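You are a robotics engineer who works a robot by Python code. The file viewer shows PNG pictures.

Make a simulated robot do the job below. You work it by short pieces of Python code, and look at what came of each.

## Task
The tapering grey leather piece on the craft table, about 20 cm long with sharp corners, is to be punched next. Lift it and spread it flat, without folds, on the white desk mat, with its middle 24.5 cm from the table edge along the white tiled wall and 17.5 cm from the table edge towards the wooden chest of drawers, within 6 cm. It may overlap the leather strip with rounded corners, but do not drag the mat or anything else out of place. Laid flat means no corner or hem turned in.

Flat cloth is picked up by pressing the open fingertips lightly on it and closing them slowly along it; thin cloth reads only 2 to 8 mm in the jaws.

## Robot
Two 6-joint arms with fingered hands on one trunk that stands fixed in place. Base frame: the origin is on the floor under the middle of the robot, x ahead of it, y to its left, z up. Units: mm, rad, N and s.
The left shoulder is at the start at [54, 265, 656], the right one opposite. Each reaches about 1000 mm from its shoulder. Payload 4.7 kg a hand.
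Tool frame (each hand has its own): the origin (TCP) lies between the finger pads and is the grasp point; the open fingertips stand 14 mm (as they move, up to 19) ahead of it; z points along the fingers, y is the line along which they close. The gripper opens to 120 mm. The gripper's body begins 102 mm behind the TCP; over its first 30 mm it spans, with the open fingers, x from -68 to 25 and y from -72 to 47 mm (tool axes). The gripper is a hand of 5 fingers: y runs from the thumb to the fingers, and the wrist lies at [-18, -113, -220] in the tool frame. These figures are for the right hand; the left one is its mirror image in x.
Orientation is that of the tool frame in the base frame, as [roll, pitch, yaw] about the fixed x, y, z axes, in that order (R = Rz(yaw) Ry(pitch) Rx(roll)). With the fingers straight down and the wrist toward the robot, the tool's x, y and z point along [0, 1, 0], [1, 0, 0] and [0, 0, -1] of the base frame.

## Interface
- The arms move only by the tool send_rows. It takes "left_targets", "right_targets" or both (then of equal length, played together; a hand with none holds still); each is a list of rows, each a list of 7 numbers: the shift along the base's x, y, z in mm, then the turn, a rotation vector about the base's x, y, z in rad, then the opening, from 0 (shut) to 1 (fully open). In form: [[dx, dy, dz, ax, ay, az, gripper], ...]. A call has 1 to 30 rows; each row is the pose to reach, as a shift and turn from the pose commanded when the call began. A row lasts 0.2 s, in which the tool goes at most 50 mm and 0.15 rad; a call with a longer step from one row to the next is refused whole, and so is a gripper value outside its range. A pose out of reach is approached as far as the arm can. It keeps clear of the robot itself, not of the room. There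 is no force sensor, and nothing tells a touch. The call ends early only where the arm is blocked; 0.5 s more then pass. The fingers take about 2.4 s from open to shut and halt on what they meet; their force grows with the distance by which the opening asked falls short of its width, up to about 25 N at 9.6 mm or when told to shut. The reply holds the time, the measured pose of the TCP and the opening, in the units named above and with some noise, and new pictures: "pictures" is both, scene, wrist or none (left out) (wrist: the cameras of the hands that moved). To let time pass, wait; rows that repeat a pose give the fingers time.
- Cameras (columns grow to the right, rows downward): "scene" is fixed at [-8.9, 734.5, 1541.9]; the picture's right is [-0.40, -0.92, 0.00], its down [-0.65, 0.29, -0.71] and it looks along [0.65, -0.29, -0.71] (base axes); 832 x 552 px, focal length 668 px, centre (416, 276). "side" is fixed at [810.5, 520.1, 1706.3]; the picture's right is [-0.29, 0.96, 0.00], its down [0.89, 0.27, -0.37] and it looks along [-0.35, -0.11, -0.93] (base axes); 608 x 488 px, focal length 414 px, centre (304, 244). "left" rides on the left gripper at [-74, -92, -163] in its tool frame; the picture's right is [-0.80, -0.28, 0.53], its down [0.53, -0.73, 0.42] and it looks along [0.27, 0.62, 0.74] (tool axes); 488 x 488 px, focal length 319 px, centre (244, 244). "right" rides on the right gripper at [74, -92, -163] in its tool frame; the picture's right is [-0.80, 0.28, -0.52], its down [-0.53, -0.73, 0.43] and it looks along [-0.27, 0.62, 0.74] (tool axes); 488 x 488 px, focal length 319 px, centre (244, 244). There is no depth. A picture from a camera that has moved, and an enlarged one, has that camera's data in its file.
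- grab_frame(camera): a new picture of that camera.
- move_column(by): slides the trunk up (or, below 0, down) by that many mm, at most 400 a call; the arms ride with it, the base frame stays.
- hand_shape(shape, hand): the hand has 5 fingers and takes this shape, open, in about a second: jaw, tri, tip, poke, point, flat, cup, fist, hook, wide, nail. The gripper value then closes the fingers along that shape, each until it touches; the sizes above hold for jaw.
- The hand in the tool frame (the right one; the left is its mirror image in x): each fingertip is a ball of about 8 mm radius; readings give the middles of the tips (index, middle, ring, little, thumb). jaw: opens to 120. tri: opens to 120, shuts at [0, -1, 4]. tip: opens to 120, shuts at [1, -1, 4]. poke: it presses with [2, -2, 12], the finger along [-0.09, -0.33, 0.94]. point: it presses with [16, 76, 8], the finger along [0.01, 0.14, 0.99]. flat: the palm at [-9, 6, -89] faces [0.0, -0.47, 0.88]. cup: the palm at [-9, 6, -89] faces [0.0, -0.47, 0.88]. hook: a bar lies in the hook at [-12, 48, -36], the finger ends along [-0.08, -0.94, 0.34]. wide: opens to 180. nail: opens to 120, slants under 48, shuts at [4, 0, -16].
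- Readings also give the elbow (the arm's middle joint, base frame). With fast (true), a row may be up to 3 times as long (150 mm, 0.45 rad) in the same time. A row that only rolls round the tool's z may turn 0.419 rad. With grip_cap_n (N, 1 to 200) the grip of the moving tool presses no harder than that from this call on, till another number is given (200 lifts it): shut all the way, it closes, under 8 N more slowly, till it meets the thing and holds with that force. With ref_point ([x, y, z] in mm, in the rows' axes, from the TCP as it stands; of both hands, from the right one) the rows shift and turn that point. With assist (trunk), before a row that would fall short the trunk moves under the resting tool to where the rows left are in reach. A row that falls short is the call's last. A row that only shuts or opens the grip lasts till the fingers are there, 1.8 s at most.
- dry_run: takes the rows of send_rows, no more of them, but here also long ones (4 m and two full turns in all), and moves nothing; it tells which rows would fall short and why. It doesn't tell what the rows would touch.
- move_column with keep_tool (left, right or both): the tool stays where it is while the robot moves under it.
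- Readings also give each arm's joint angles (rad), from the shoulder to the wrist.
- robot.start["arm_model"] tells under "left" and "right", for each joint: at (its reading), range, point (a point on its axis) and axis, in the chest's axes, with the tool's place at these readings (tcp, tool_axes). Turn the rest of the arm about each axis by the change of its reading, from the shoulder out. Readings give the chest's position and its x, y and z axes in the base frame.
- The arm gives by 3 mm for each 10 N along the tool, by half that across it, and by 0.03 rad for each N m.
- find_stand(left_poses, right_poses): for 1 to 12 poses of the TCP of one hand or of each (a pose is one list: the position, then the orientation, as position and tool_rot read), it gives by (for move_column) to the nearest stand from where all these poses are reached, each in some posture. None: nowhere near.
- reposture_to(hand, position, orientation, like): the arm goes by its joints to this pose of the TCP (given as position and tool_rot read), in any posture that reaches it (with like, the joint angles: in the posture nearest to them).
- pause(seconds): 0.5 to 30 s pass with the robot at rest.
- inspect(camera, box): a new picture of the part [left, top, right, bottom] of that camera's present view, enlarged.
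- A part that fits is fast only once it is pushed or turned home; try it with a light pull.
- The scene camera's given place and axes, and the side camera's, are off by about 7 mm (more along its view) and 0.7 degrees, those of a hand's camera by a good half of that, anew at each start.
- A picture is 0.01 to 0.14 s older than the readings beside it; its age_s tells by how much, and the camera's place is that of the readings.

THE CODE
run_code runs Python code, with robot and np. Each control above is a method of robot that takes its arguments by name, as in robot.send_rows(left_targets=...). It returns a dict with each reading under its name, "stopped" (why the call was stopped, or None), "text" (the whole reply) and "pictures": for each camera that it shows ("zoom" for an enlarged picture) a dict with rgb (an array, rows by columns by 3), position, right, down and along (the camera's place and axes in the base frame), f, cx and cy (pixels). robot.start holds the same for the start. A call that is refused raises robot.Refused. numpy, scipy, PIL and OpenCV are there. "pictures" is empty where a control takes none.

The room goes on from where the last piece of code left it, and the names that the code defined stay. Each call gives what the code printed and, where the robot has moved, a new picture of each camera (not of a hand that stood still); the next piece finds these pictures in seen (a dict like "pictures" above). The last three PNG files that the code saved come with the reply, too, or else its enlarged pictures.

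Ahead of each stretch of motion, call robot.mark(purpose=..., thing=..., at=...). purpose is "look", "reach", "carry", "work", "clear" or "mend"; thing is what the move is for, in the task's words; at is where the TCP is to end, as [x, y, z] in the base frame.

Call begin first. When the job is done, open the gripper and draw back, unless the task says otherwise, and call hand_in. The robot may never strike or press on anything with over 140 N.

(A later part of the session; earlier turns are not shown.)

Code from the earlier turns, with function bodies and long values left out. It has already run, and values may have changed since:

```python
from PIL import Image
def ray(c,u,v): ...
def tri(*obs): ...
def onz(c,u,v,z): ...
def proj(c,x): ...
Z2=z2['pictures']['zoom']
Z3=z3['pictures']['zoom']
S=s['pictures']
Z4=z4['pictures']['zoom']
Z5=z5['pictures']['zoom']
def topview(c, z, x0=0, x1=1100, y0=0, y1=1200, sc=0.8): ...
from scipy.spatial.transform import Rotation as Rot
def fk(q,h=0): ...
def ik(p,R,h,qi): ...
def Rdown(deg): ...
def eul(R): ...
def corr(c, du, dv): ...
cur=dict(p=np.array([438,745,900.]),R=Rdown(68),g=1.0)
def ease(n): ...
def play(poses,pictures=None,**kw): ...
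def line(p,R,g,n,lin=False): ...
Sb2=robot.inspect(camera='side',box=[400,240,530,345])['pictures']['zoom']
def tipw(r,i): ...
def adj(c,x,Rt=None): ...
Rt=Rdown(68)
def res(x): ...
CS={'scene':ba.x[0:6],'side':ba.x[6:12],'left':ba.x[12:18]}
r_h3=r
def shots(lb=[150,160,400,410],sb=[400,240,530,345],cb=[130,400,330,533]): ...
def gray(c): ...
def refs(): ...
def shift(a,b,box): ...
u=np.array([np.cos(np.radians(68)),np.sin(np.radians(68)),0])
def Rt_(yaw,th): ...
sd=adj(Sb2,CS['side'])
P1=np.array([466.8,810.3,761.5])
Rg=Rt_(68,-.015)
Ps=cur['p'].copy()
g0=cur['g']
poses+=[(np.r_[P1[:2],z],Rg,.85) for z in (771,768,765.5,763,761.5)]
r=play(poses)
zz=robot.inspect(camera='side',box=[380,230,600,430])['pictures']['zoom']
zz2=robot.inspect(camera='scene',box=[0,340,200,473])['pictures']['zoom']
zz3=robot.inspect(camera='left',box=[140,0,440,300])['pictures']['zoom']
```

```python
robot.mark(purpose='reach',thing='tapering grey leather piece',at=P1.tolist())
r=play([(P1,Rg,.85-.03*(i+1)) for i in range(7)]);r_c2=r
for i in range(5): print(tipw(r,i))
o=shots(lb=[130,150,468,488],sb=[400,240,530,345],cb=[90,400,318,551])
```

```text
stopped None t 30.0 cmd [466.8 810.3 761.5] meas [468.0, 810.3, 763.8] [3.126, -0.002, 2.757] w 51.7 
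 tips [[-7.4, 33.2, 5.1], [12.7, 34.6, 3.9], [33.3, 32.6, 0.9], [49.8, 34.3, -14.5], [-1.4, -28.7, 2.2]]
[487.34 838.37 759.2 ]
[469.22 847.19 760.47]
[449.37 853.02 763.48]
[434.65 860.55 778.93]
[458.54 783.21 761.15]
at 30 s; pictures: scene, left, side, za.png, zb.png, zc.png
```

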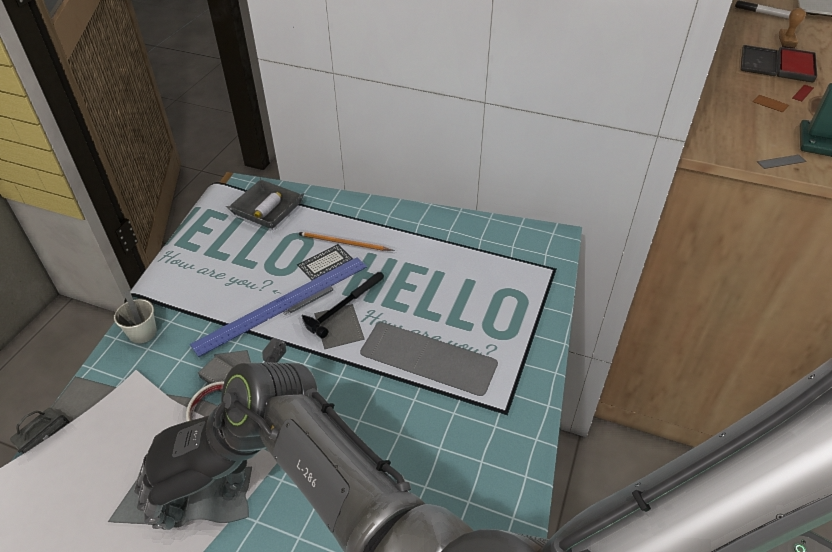

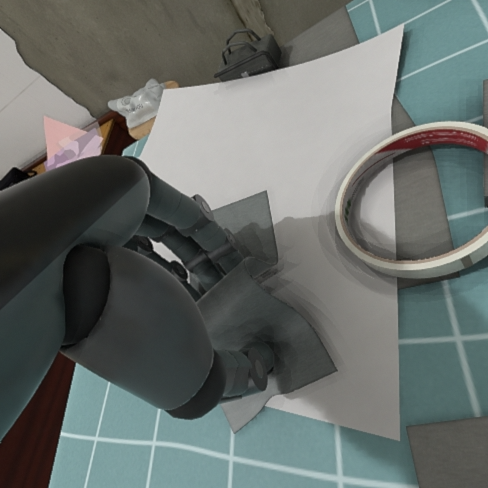

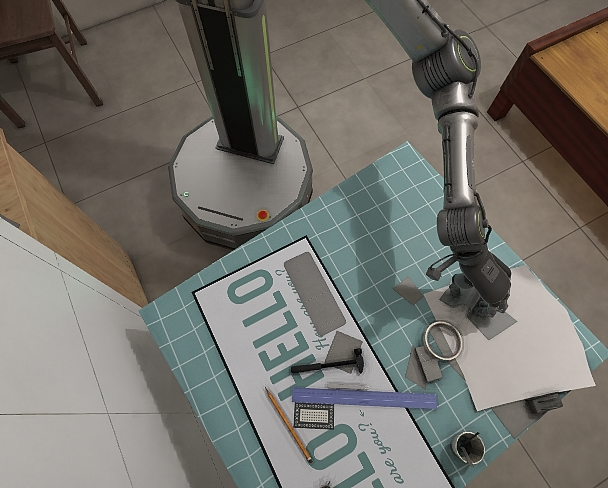

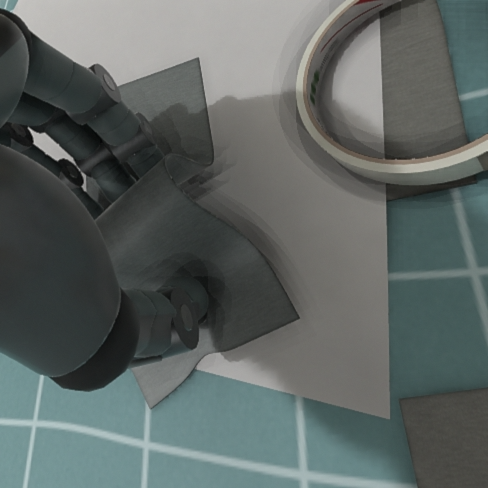

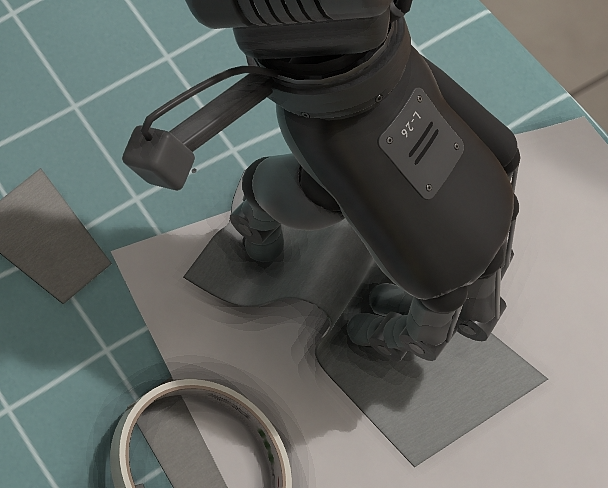

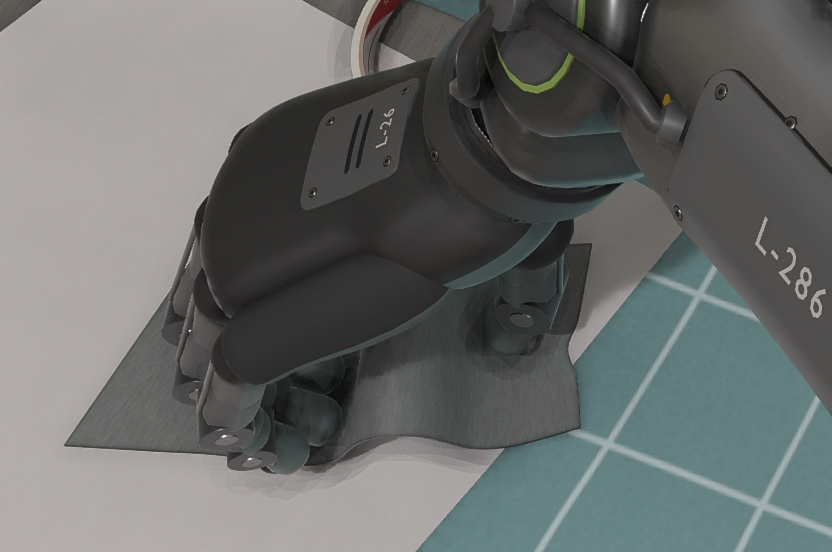

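```python
print(r['text'])
zz=robot.inspect(camera='side',box=[380,230,600,430])['pictures']['zoom']
Image.fromarray(np.hstack([Z2['rgb'],zz['rgb']])).save('za.png')
zz2b=robot.inspect(camera='scene',box=[0,340,200,473])['pictures']['zoom'];Image.fromarray(zz2b['rgb']).save('zb.png')
zz3=robot.inspect(camera='side',box=[500,360,600,440])['pictures']['zoom']
a=Image.fromarray(Z2['rgb']).crop([int(v) for v in (*(np.array([Z2['cx'],Z2['cy']])+(np.array([500,360])-[304,244])*Z2['f']/414.4),*(np.array([Z2['cx'],Z2['cy']])+(np.array([600,440])-[304,244])*Z2['f']/414.4))]).resize((608,488),Image.BICUBIC)
Image.fromarray(np.hstack([np.array(a),zz3['rgb']])).save('zc.png')
```

```text
time_s: 30.0
left_position: [468.0, 810.3, 763.8]
left_tool_rot: [3.126, -0.002, 2.757]
left_width: 51.7
left_shape: jaw
left_fingertips: [[-7.4, 33.2, 5.1], [12.7, 34.6, 3.9], [33.3, 32.6, 0.9], [49.8, 34.3, -14.5], [-1.4, -28.7, 2.2]]
left_joint angles: [0.009, 0.904, 0.0, 1.25, 0.316, -1.037, 1.157]
left_elbow: [104.8, 603.9, 1067.4]
right_position: [593.1, 13.1, 1744.8]
right_tool_rot: [-3.139, 0.001, 1.571]
right_width: 119.5
right_shape: jaw
right_fingertips: [[7.3, 68.1, 3.8], [-13.0, 68.4, 5.2], [-32.8, 69.0, 0.0], [-51.3, 67.1, -21.1], [-0.6, -68.6, 2.5]]
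right_joint angles: [2.508, 0.223, 0.0, 0.204, 0.286, -2.009, 0.384]
right_elbow: [306.5, -116.0, 1705.9]
left joints allow a turn about the tool's z of: [1.571, -1.396]
trunk travel left (down, up): [-807.0, 133.0]
chest position: [3.5, 3.1, 1330.4]
chest axes: [[1.0, 0.0, -0.0028], [0.0, 1.0, -0.0024], [0.0028, 0.0024, 1.0]]
at 30 s; pictures: za.png, zb.png, zc.png
```

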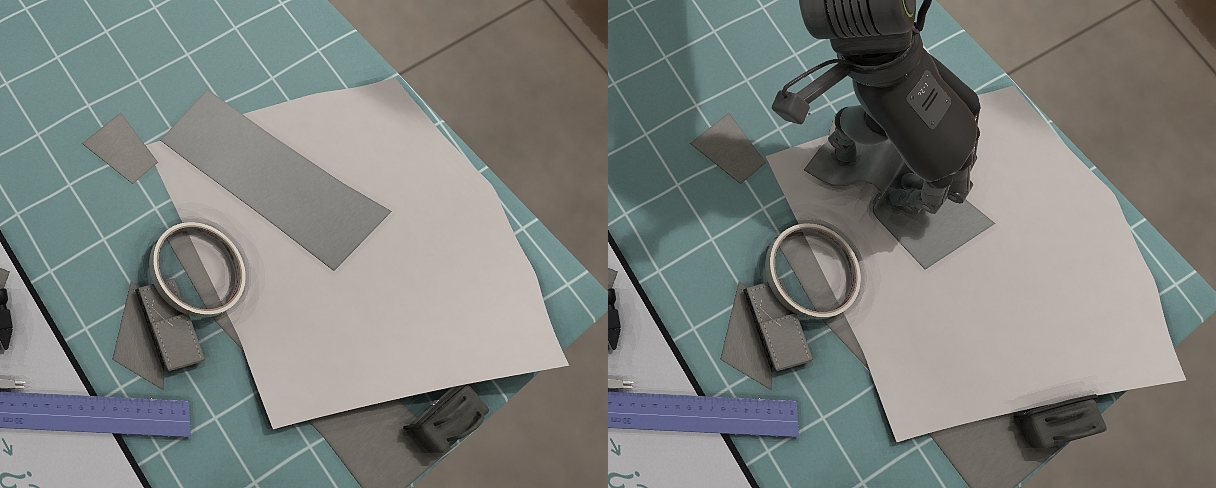

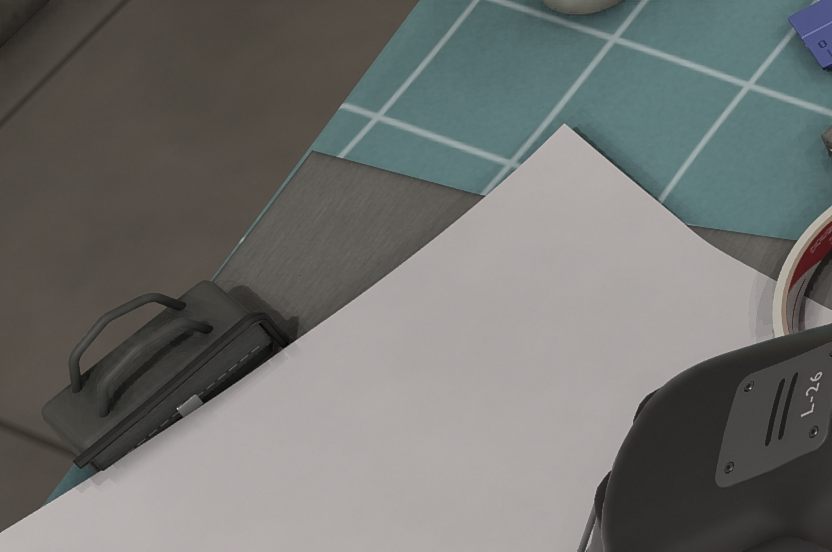

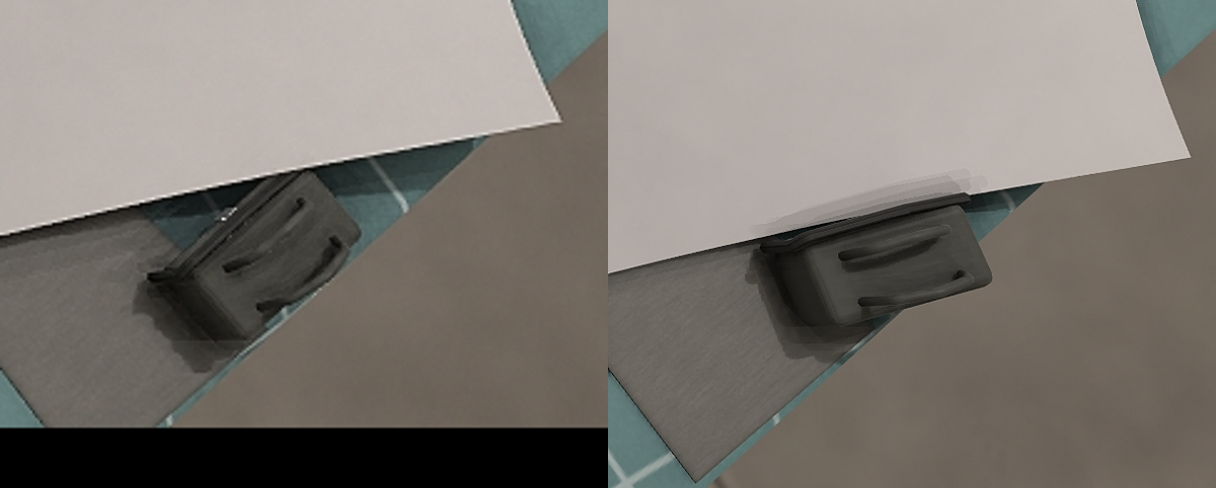

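```python
sd3=adj(zz3,CS['side']);sa=adj(zz2,CS['scene']);sb=adj(zz2b,CS['scene'])
old=[((216,314),(227,268)),((141,416),(301,203)),((177,305),(262,307)),((101,406),(335,241))]
new=[((210,328),(235,256)),((103,414),(338,230)),((185,305),(255,301)),((75,391),(352,276))]
O=[tri((sa,*a),(sd3,*b)) for a,b in old];N=[tri((sb,*a),(sd3,*b)) for a,b in new]
for a,b in zip(O,N):print(a,b)
ang=lambda P,Q:np.degrees(np.arctan2(Q[1]-P[1],Q[0]-P[0]))
for i in (0,2): 
    print('turn',ang(N[i][0],N[i+1][0])-ang(O[i][0],O[i+1][0]),
      ang(onz(sd3,*new[i][1],785),onz(sd3,*new[i+1][1],785))-ang(onz(sd3,*old[i][1],785),onz(sd3,*old[i+1][1],785)),
      ang(onz(sb,*new[i][0],785),onz(sb,*new[i+1][0],785))-ang(onz(sa,*old[i][0],785),onz(sa,*old[i+1][0],785)))
z2a=adj(Z2,CS['side'])
for a,b in [((272,429),(289,441)),((569,365),(578,380)),((398,76),(409,86))]:
    print(onz(z2a,*a,755),onz(z2a,*b,755)-onz(z2a,*a,755))
print('table far edge',onz(sd3,170,425,750),onz(sd3,607,45,750))
zq=robot.inspect(camera='left',box=[200,10,310,120])['pictures']['zoom'];Image.fromarray(zq['rgb']).save('za.png')
zq=robot.inspect(camera='scene',box=[0,390,100,456])['pictures']['zoom'];Image.fromarray(zq['rgb']).save('zb.png')
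zq=robot.inspect(camera='left',box=[180,200,380,400])['pictures']['zoom'];Image.fromarray(zq['rgb']).save('zc.png')
```

```text
(array([653.47, 978.41, 778.4 ]), [0.6, 0.6]) (array([648.73, 980.61, 778.3 ]), [0.7, 0.7])
(array([ 624.24, 1002.39,  776.43]), [0.2, 0.2]) (array([ 629.62, 1013.9 ,  777.35]), [1.0, 1.0])
(array([662.6 , 990.37, 778.46]), [1.1, 1.1]) (array([661.39, 987.89, 778.6 ]), [1.0, 1.0])
(array([ 633.43, 1014.18,  776.53]), [0.5, 0.5]) (array([ 643.14, 1021.46,  775.81]), [0.1, 0.1])
turn -20.77932608027696 -22.30845559826328 -20.702055145342243
turn -22.249523558293532 -22.584446190362215 -21.16826043182475
[695.2  854.17 755.  ] [ 5.42 15.62  0.  ]
[ 564.16 1100.1   755.  ] [10.8  8.2  0. ]
[330.48 925.34 755.  ] [ 7.51 11.53  0.  ]
table far edge [706.17 978.85 750.  ] [ 530.98 1118.51  750.  ]
at 30 s; pictures: za.png, zb.png, zc.png
```

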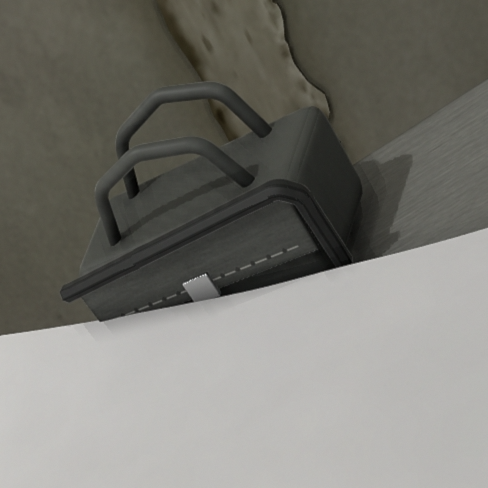

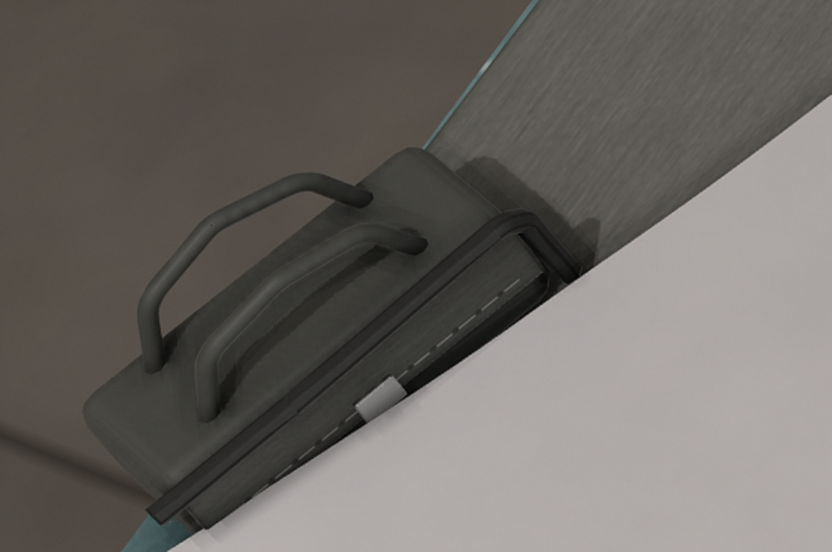

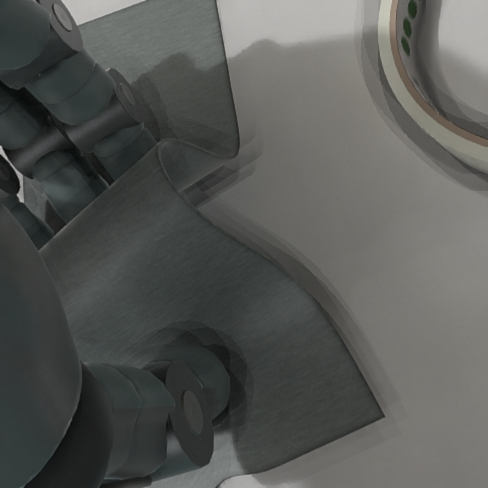

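```python
P2=P1-u*22+[0,0,.8]
robot.mark(purpose='reach',thing='tapering grey leather piece',at=P2.tolist())
ds=[5,10,14,17,19,21,22];gs=[.43,.43,.39,.35,.31,.28,.25]
r=play([(P1-u*d+[0,0,.8],Rg,g) for d,g in zip(ds,gs)]);r_c3=r
for i in range(5): print(tipw(r,i))
o=shots(lb=[150,170,400,420],sb=[380,230,600,430],cb=[90,400,318,551])
```

```text
stopped None t 32.6 cmd [458.56 789.9  762.3 ] meas [460.4, 789.4, 764.9] [3.126, -0.002, 2.757] w 29.9 
 tips [[-7.1, 24.1, 4.2], [13.0, 24.0, 4.2], [32.6, 24.1, 0.9], [49.5, 26.6, -14.4], [0.8, -22.1, 3.6]]
[476.04 809.14 761.06]
[457.37 816.59 761.1 ]
[439.23 823.98 764.44]
[424.44 832.41 779.81]
[451.38 769.27 760.96]
at 33 s; pictures: scene, left, side, za.png, zb.png, zc.png
```

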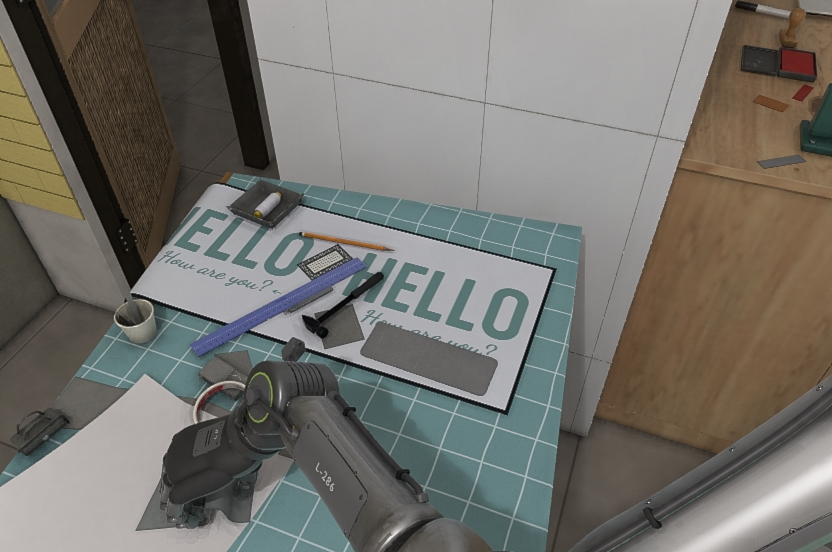

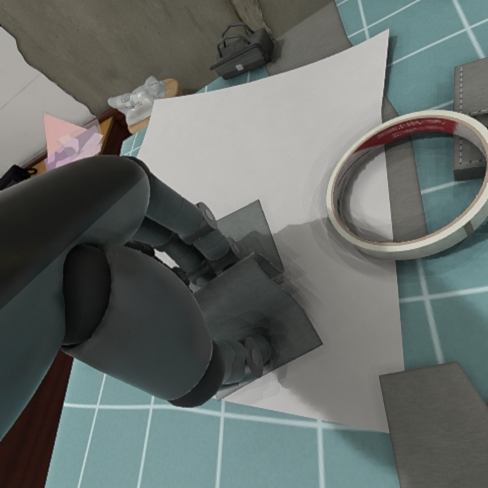

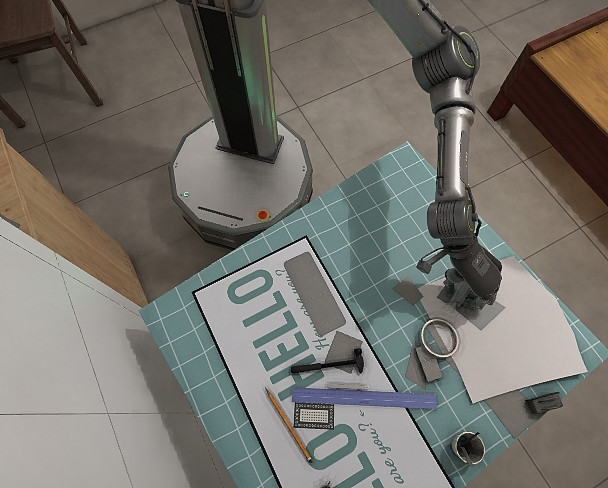

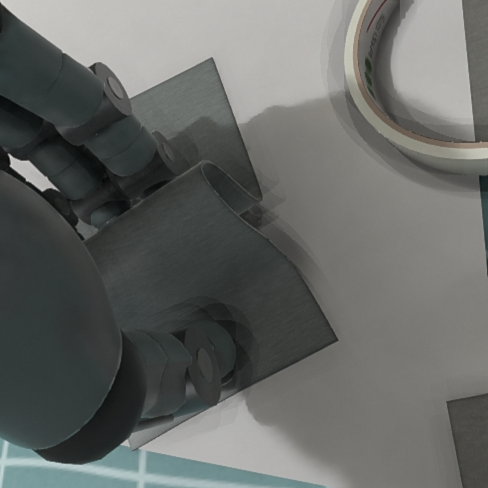

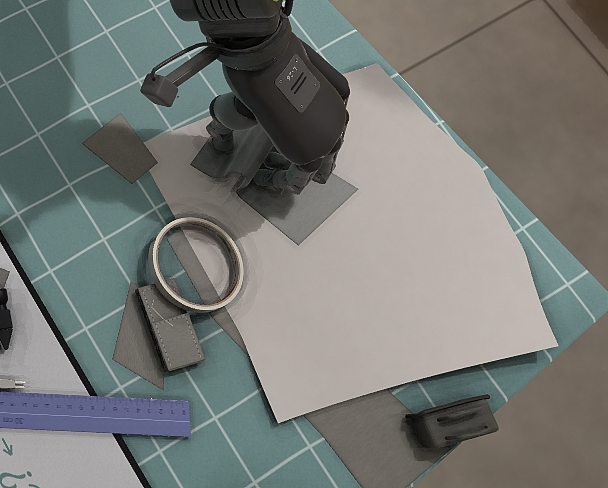

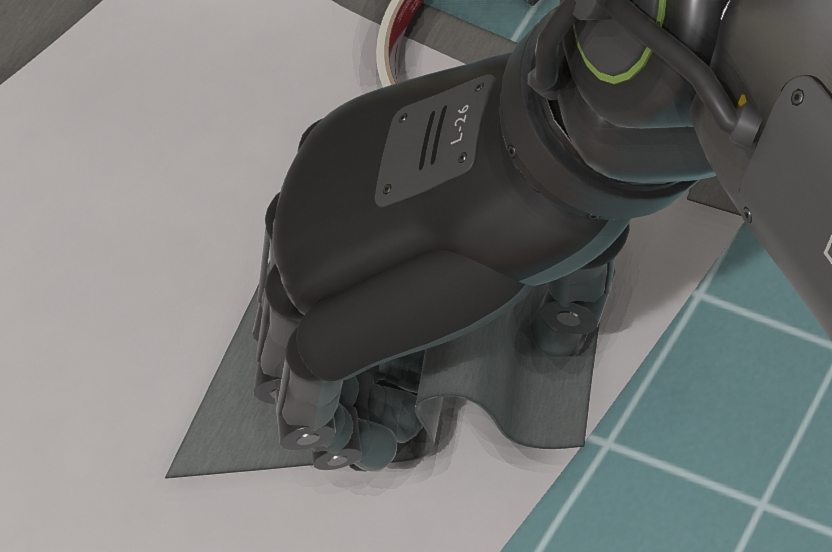

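```python
P3=P2+u*6
robot.mark(purpose='reach',thing='tapering grey leather piece',at=P3.tolist())
gs=[.21,.17,.13,.09,.05,0]
r=play([(P2+u*(i+1),Rg,g) for i,g in enumerate(gs)]+[(P3,Rg,0)]);r_c4=r
for i in range(5): print(tipw(r,i))
o=shots(lb=[150,170,400,420],sb=[380,230,600,430],cb=[90,400,318,551])
```

```text
stopped None t 35.2 cmd [460.81 795.47 762.3 ] meas [461.1, 794.1, 765.5] [3.128, 0.0, 2.756] w 9.0 
 tips [[-7.2, 14.4, 4.0], [13.0, 10.3, 3.1], [32.8, 9.0, 0.4], [49.5, 10.5, -14.6], [-1.8, -3.2, -0.9]]
[473.21 804.78 761.7 ]
[452.94 808.57 762.54]
[434.1  814.78 765.22]
[419.11 822.26 780.24]
[461.56 790.45 766.36]
at 35 s; pictures: scene, left, side, za.png, zb.png, zc.png
```

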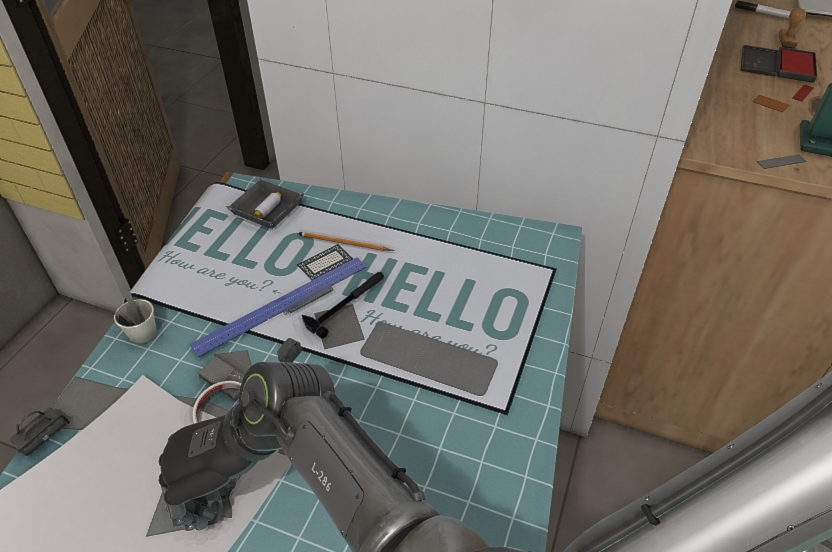

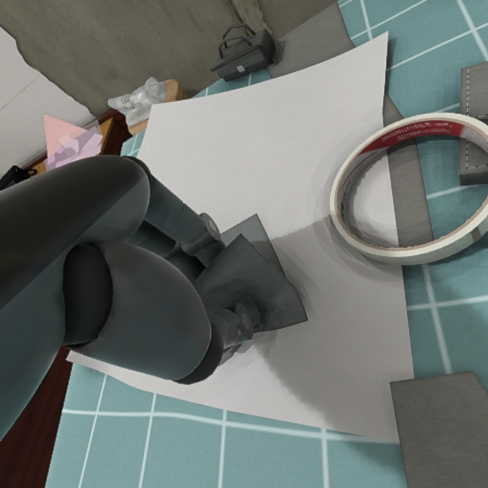

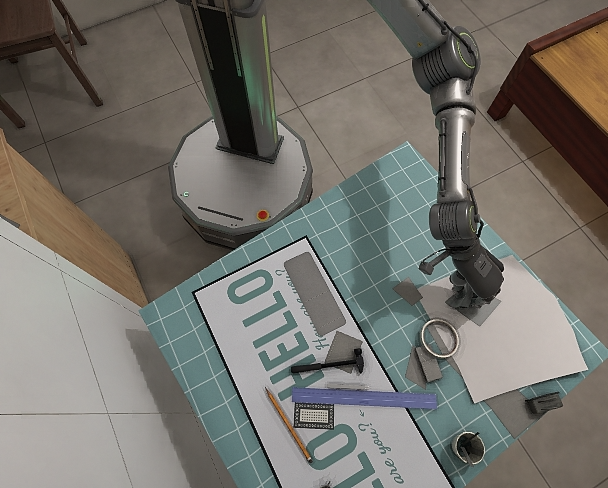

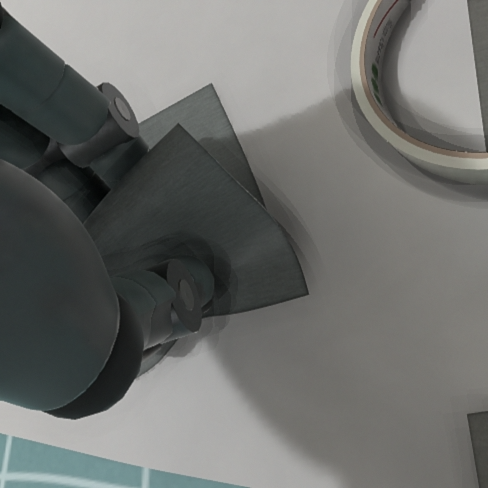

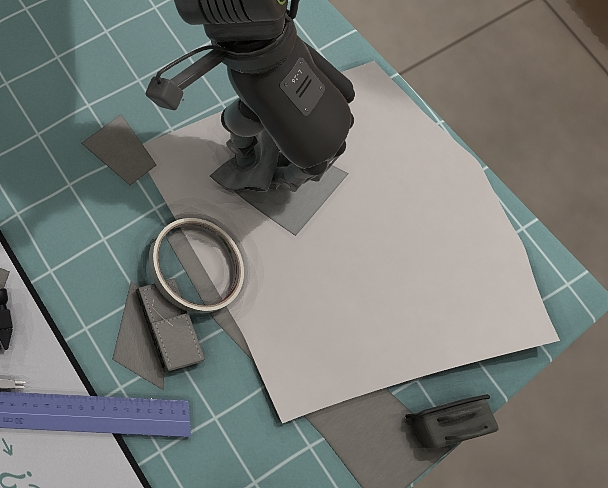

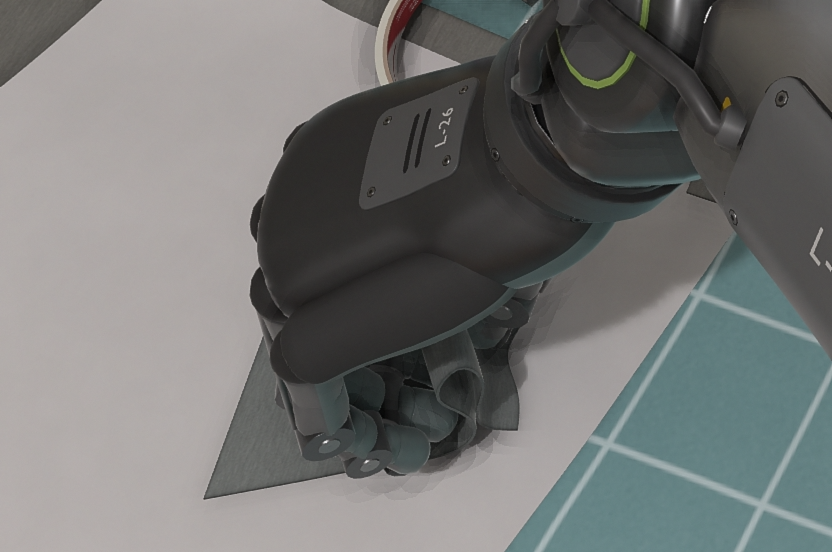

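```python
P4=np.array([468,775,885.])
robot.mark(purpose='carry',thing='tapering grey leather piece',at=P4.tolist())
zs=[766,772,781,793,808,825,843,860,874,882,885]
poses=[]
for z in zs:
    a=max(0,(z-800)/85)**2
    poses.append((np.r_[P3[:2]+(P4[:2]-P3[:2])*a,z],Rg,0))
r=play(poses);r_l=r
o=shots(lb=[130,150,430,450],sb=[380,220,540,348],cb=[110,380,350,540])
```

```text
stopped None t 38.3 cmd [468. 775. 885.] meas [467.0, 774.7, 885.1] [3.128, -0.004, 2.759] w 8.4 
 tips [[-5.6, 14.6, 4.2], [12.8, 9.1, 2.7], [32.1, 6.6, -0.3], [50.1, 10.0, -15.4], [-1.8, -3.2, -0.9]]
at 38 s; pictures: scene, left, side, za.png, zb.png, zc.png
```

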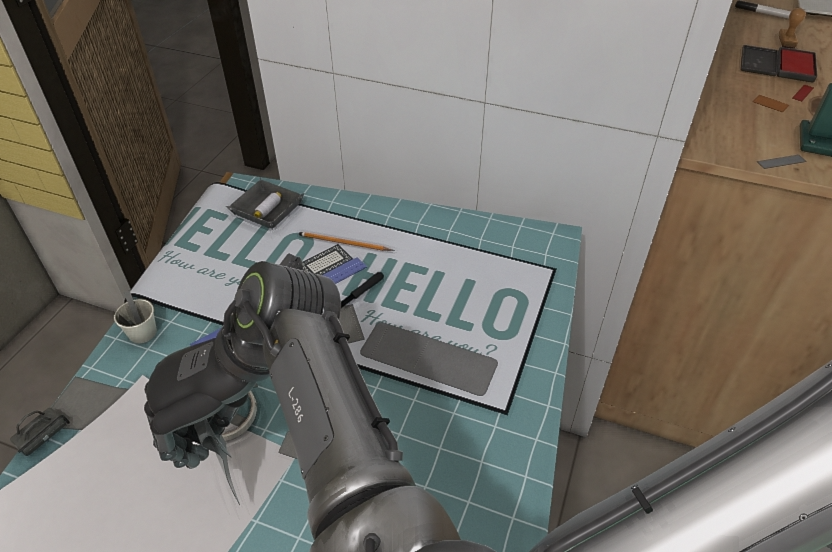

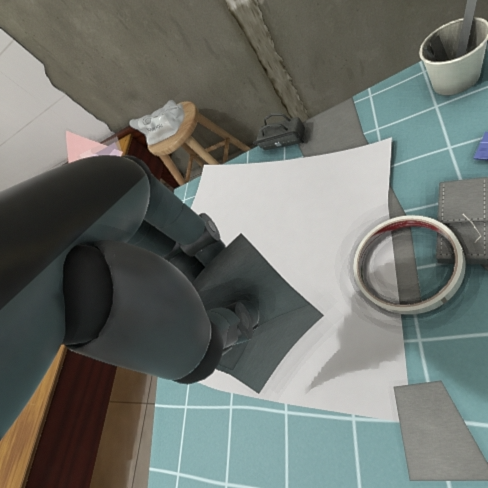

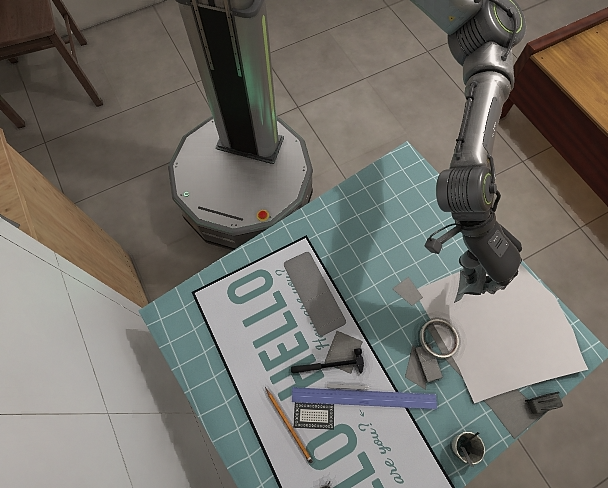

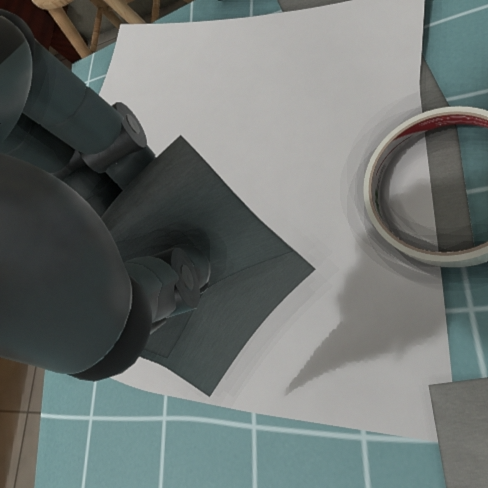

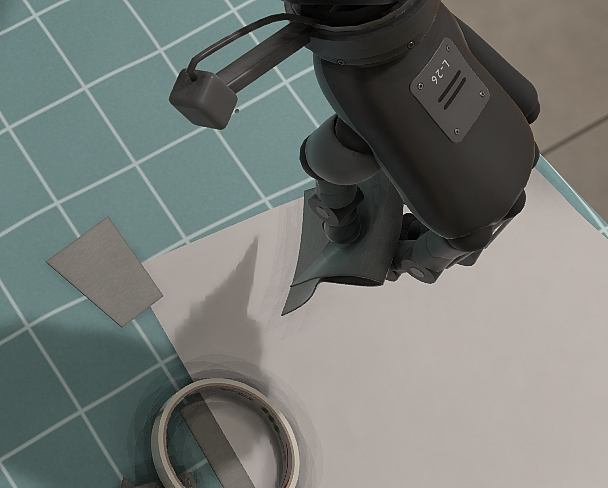

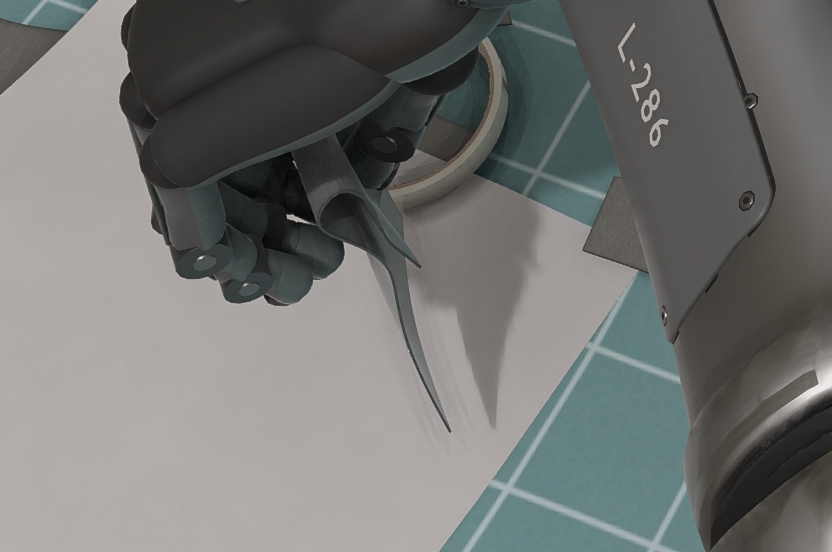

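```python
w=adj(o[0],CS['left'],Rg);sd=adj(o[1],CS['side']);sc=adj(o[2],CS['scene'])
pm=np.array(r['left_position'])
for k,ob in {'B':[(w,211,396),(sc,451,432)],'A':[(w,316,268),(sd,282,316)],'C':[(w,168,358),(sc,421,267)],'D':[(w,286,249),(sd,292,288)],'loop top':[(w,181,136),(sd,383,283)]}.items():
    x,e=tri(*ob);print(k,x,e,'rel',Rdown(68).T@(x-pm))
s4=adj(Z4,CS['side']);s5=adj(Z5,CS['side']);s3=adj(Z3,CS['scene']);s0=adj(S['scene'],CS['scene'])
for (oo,a,b) in [(onz(s4,45,258,750),onz(s5,416,56,750),onz(s4,170,487,750)),(onz(s3,641,59,750),onz(s3,586,551,750),onz(s0,232,173,750))]:
    e1=(a-oo)/np.linalg.norm(a-oo);e2=(b-oo)/np.linalg.norm(b-oo);print(oo,e1,e2,'target',oo+245*e1+175*e2)
for k,uv in {'hammer end':(400,393),'hammer head':(556,347),'strip1':(384,145),'strip2':(468,316),'strip3':(441,121),'mat1':(168,213),'mat2':(437,83)}.items():print(k,onz(s4,*uv,753))
```

```text
B [415.17 774.58 792.26] [0.5, 0.5] rel [ 48.01 -19.53  92.84]
A [498.58 770.98 802.45] [0.7, 0.7] rel [-30.68   8.38  82.65]
C [435.93 765.82 863.06] [0.5, 0.5] rel [ 25.48 -19.88  22.04]
D [498.6  760.07 855.29] [0.5, 0.5] rel [-34.77  -1.72  29.81]
loop top [505.48 786.63 915.72] [0.9, 0.9] rel [-31.21  25.48 -30.62]
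[714.8   82.95 750.  ] [-0.79  0.61  0.  ] [0.62 0.78 0.  ] target [629.92 370.26 750.  ]
[712.79  84.89 750.  ] [-0.79  0.61  0.  ] [0.62 0.79 0.  ] target [627.56 373.08 750.  ]
hammer end [735.09 465.11 753.  ]
hammer head [650.09 596.67 753.  ]
strip1 [501.4  373.02 753.  ]
strip2 [646.42 506.86 753.  ]
strip3 [458.13 422.52 753.  ]
mat1 [635.83 184.5  753.  ]
mat2 [417.42 405.76 753.  ]
at 38 s; pictures: none, as the robot has not moved
```

```python
from scipy.interpolate import CubicSpline,PchipInterpolator
yaw2=48;u2=np.array([np.cos(np.radians(yaw2)),np.sin(np.radians(yaw2)),0]);TG=np.array([629,372,753.])
PF=TG+u2*12-Rdown(yaw2)[:,0]*3
def lay(s_,h_,ph): return (PF+u2*s_+[0,0,h_],Rt_(yaw2,-np.radians(ph)),0)
K=[(*cur['p'],68,2.3),(520,672,905,63,8),(610,520,908,54,18),(*(PF+u2*56+[0,0,122])[:3],yaw2,26)]
for s_,h_,ph in [(50,88,27),(34,72,24),(18,59,19),(3,47,12),(-14,34,0)]:K.append((*(PF+u2*s_+[0,0,h_]),yaw2,ph))
K=np.array(K);T=np.array([0,5,9.5,14,17,19,21,23,26.])
cs=CubicSpline(T,K[:,:3],bc_type='clamped');pc=PchipInterpolator(T,K[:,3:])
poses=[(cs(t),Rt_(pc(t)[0],-np.radians(pc(t)[1])),0) for t in range(1,27)]
q=np.array(r['left_joint angles']);pp=cur['p']
for p,R,g in poses:
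    q,e=ik(p,R,680,q);print(p.round(),round(np.linalg.norm(p-pp)),q,round(e,1),fk(q,680)[2][3].round());pp=p
rows=[[*(np.array(p)-cur['p']).tolist(),*Rot.from_matrix(R@cur['R'].T).as_rotvec().tolist(),float(g)] for p,R,g in poses]
print(robot.dry_run(left_targets=rows)['text'])
```

```text
[471. 770. 886.] 6 [-0.07  1.08  0.    1.63  0.41 -1.31  1.31] 0.0 [  80.  644. 1127.]
[478. 755. 890.] 17 [-0.06  1.06  0.    1.67  0.37 -1.35  1.31] 0.0 [  83.  639. 1119.]
[489. 732. 895.] 26 [-0.04  1.02  0.    1.73  0.31 -1.4   1.31] 0.0 [  90.  631. 1105.]
[503. 704. 900.] 32 [-0.    0.96  0.    1.78  0.24 -1.47  1.29] 0.0 [ 102.  617. 1086.]
[520. 672. 905.] 36 [ 0.04  0.88  0.    1.83  0.16 -1.54  1.25] 0.0 [ 118.  597. 1061.]
[539. 638. 909.] 39 [ 0.08  0.79  0.    1.87  0.05 -1.59  1.19] 0.0 [ 136.  570. 1035.]
[558. 604. 910.] 40 [ 0.12  0.69  0.    1.9  -0.07 -1.61  1.11] 0.0 [ 154.  536. 1008.]
[579. 570. 911.] 40 [ 0.16  0.58  0.    1.91 -0.19 -1.6   1.04] 0.0 [171. 498. 983.]
[600. 536. 909.] 39 [ 0.19  0.47  0.    1.9  -0.31 -1.57  0.97] 0.0 [187. 456. 964.]
[620. 504. 906.] 38 [ 0.22  0.37  0.    1.87 -0.42 -1.52  0.92] 0.0 [200. 416. 950.]
[639. 475. 901.] 35 [ 0.24  0.28  0.    1.84 -0.52 -1.45  0.89] 0.0 [209. 379. 940.]
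[656. 451. 894.] 30 [ 0.25  0.21  0.    1.79 -0.6  -1.37  0.88] 0.0 [214. 349. 934.]
[669. 432. 885.] 24 [ 0.26  0.15  0.    1.75 -0.67 -1.3   0.88] 0.0 [217. 326. 931.]
[677. 421. 875.] 17 [ 0.27  0.12  0.    1.71 -0.72 -1.25  0.9 ] 0.0 [218. 312. 930.]
[679. 417. 863.] 12 [ 0.26  0.1   0.    1.67 -0.75 -1.21  0.93] 0.0 [216. 305. 928.]
[677. 417. 852.] 12 [ 0.25  0.1   0.    1.65 -0.77 -1.18  0.96] 0.0 [210. 303. 926.]
[673. 416. 841.] 12 [ 0.23  0.09  0.    1.64 -0.79 -1.16  0.98] 0.0 [204. 300. 924.]
[667. 411. 832.] 11 [ 0.22  0.08  0.    1.63 -0.79 -1.16  0.98] 0.0 [200. 296. 922.]
[662. 404. 825.] 12 [ 0.22  0.07  0.    1.64 -0.76 -1.18  0.96] 0.0 [198. 293. 921.]
[657. 398. 818.] 11 [ 0.22  0.07  0.    1.64 -0.73 -1.2   0.95] 0.0 [197. 291. 921.]
[651. 392. 812.] 10 [ 0.22  0.07  0.    1.65 -0.69 -1.24  0.93] 0.0 [197. 292. 921.]
[646. 387. 806.] 10 [ 0.22  0.08  0.    1.65 -0.63 -1.28  0.91] 0.0 [200. 295. 922.]
[641. 381. 800.] 10 [ 0.23  0.09  0.    1.66 -0.57 -1.33  0.89] 0.0 [203. 299. 924.]
[636. 375. 794.] 10 [ 0.24  0.1   0.    1.65 -0.5  -1.38  0.88] 0.0 [207. 303. 925.]
[632. 370. 789.] 8 [ 0.25  0.12  0.    1.65 -0.43 -1.43  0.87] 0.0 [213. 310. 928.]
[630. 369. 787.] 3 [ 0.28  0.14  0.    1.63 -0.35 -1.49  0.87] 0.0 [223. 321. 932.]
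every row is in reach
left fingertips at the last pose, as now bent (base frame): [[644.0, 375.0, 783.0], [626.0, 384.0, 784.0], [610.0, 396.0, 787.0], [599.0, 409.0, 802.0], [629.0, 365.0, 787.0]]
at 38 s; pictures: scene, side
```

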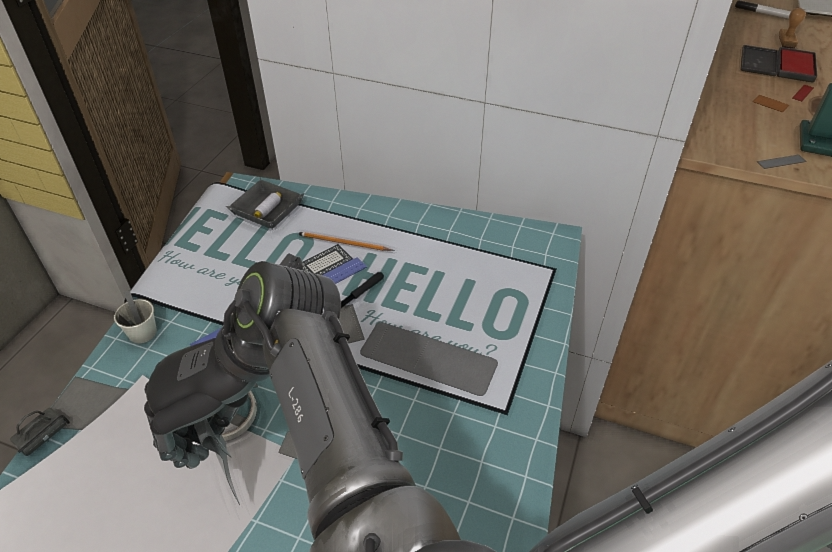

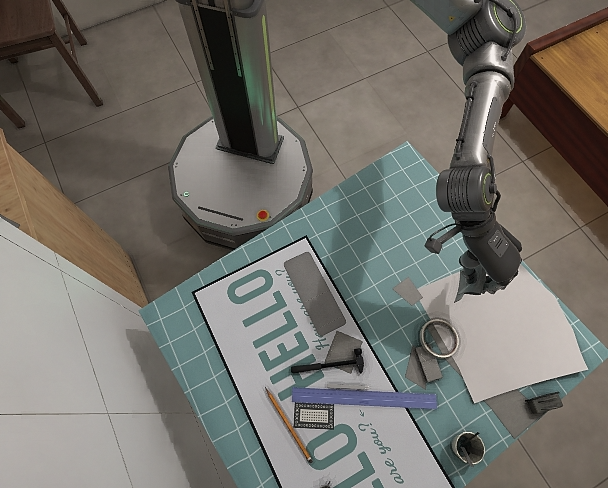

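```python
robot.mark(purpose='carry',thing='tapering grey leather piece',at=poses[-1][0].tolist())
r=play(poses);r_p1=r
o=shots(lb=[130,150,430,450],sb=[200,250,350,370],cb=[370,230,570,363])
```

```text
stopped None t 44.0 cmd [629.89 368.51 787.  ] meas [631.7, 367.9, 787.0] [3.139, 0.002, 2.412] w 2.7 
 tips [[-8.5, 13.7, 5.1], [13.5, 6.5, 2.6], [33.1, 4.7, 0.4], [49.5, 7.3, -14.9], [-2.8, -2.7, 1.1]]
at 44 s; pictures: scene, left, side, za.png, zb.png, zc.png
```

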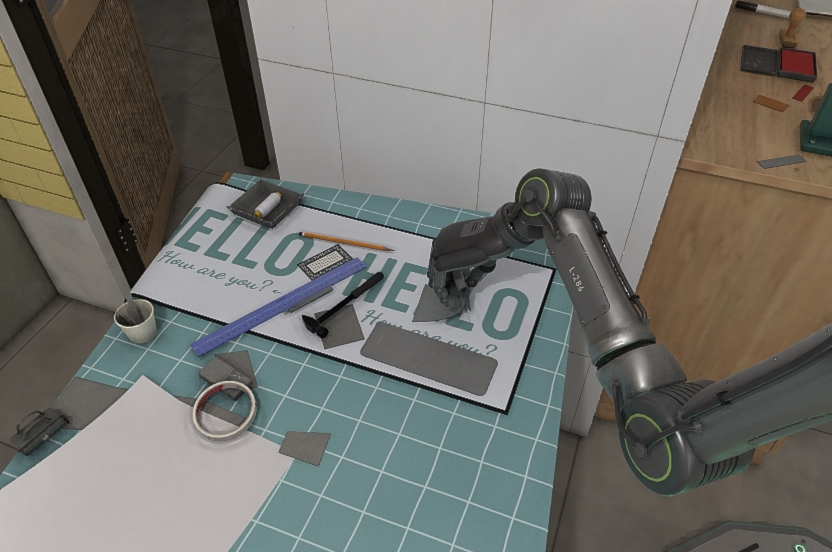

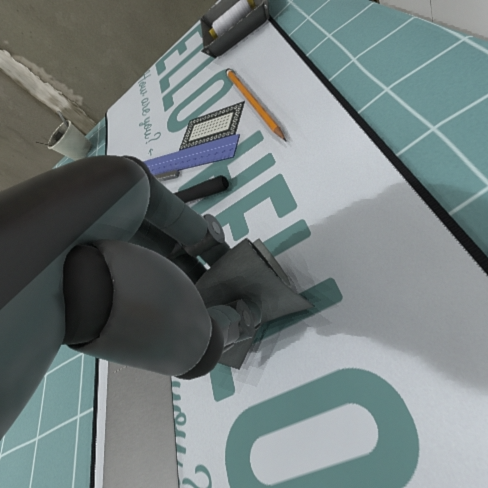

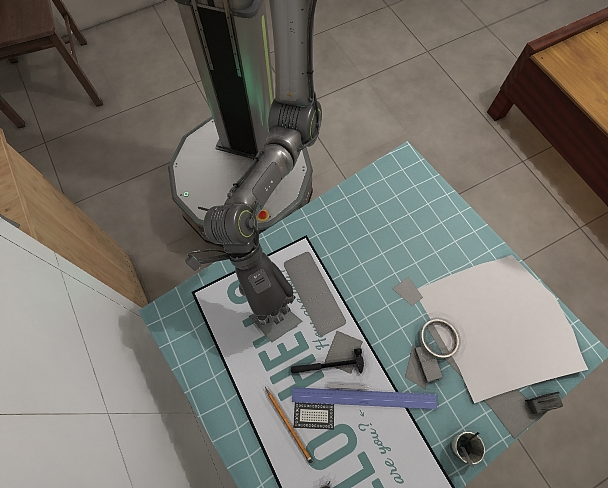

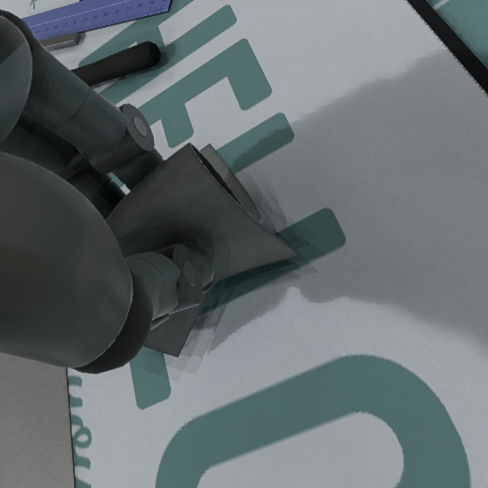

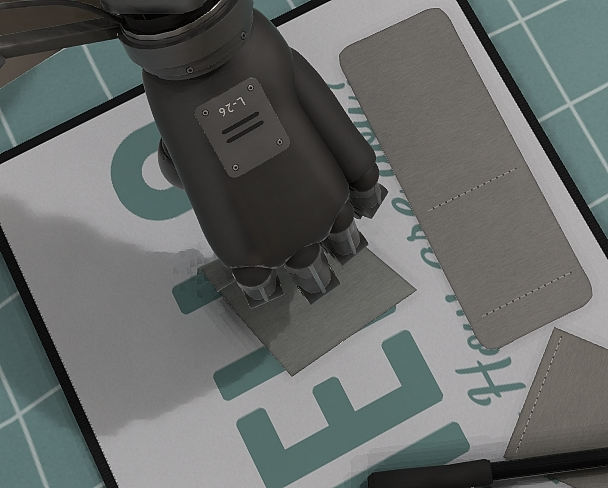

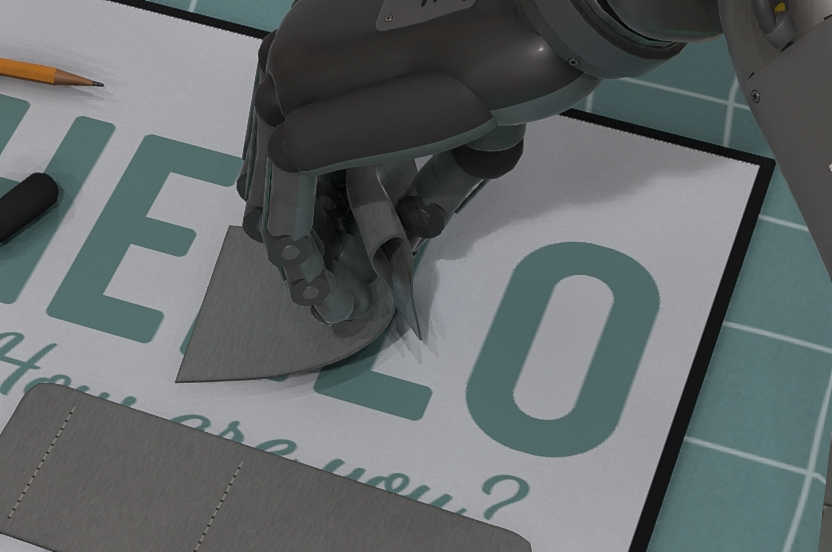

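```python
w=adj(o[0],CS['left'],cur['R']);sd=adj(o[1],CS['side']);sc=adj(o[2],CS['scene'])
pm=np.array(r['left_position']);B2=Rdown(yaw2)
for k,ob in {'B':[(sd,417,290),(sc,176,382)],'A':[(sd,291,376),(sc,229,226),(w,211,145)],'C':[(w,179,357),(sc,421,343)],'D':[(w,299,255),(sd,197,269)]}.items():
    x,e=tri(*ob);print(k,x,e,'rel TCP',B2.T@(x-pm),'rel target',B2.T@(x-TG))
```

```text
B [626.41 458.89 753.82] [0.4, 0.4] rel TCP [64.82 64.08 33.18] rel target [60.07 62.84 -0.82]
A [692.94 405.96 753.4 ] [0.7, 1.0, 0.6] rel TCP [-20.05  69.26  33.6 ] rel target [-24.8   68.02  -0.4 ]
C [599.89 369.36 761.61] [0.1, 0.1] rel TCP [ 24.62 -20.2   25.39] rel target [ 19.87 -21.45  -8.61]
D [653.62 336.41 764.14] [0.4, 0.4] rel TCP [-37.37  -8.73  22.86] rel target [-42.12  -9.97 -11.14]
at 44 s; pictures: none, as the robot has not moved
```

```python
poses=[lay(*a) for a in [(-11,33,-2),(-5,30,-5),(1,26,-6),(6,21.5,-5),(9,18,-3),(10,16.5,-1)]]
robot.mark(purpose='carry',thing='tapering grey leather piece',at=poses[-1][0].tolist())
r=play(poses);r_p2=r
o=shots(lb=[130,150,430,450],sb=[200,250,350,370],cb=[370,250,520,350])
```

```text
stopped None t 45.7 cmd [645.95 386.34 769.5 ] meas [646.1, 385.1, 770.8] [-3.126, 0.0, 2.41] w 2.7 
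 tips [[-8.5, 13.7, 5.1], [13.5, 6.5, 2.6], [33.1, 4.7, 0.4], [49.5, 7.3, -14.9], [-2.8, -2.7, 1.1]]
at 46 s; pictures: scene, left, side, za.png, zb.png, zc.png
```

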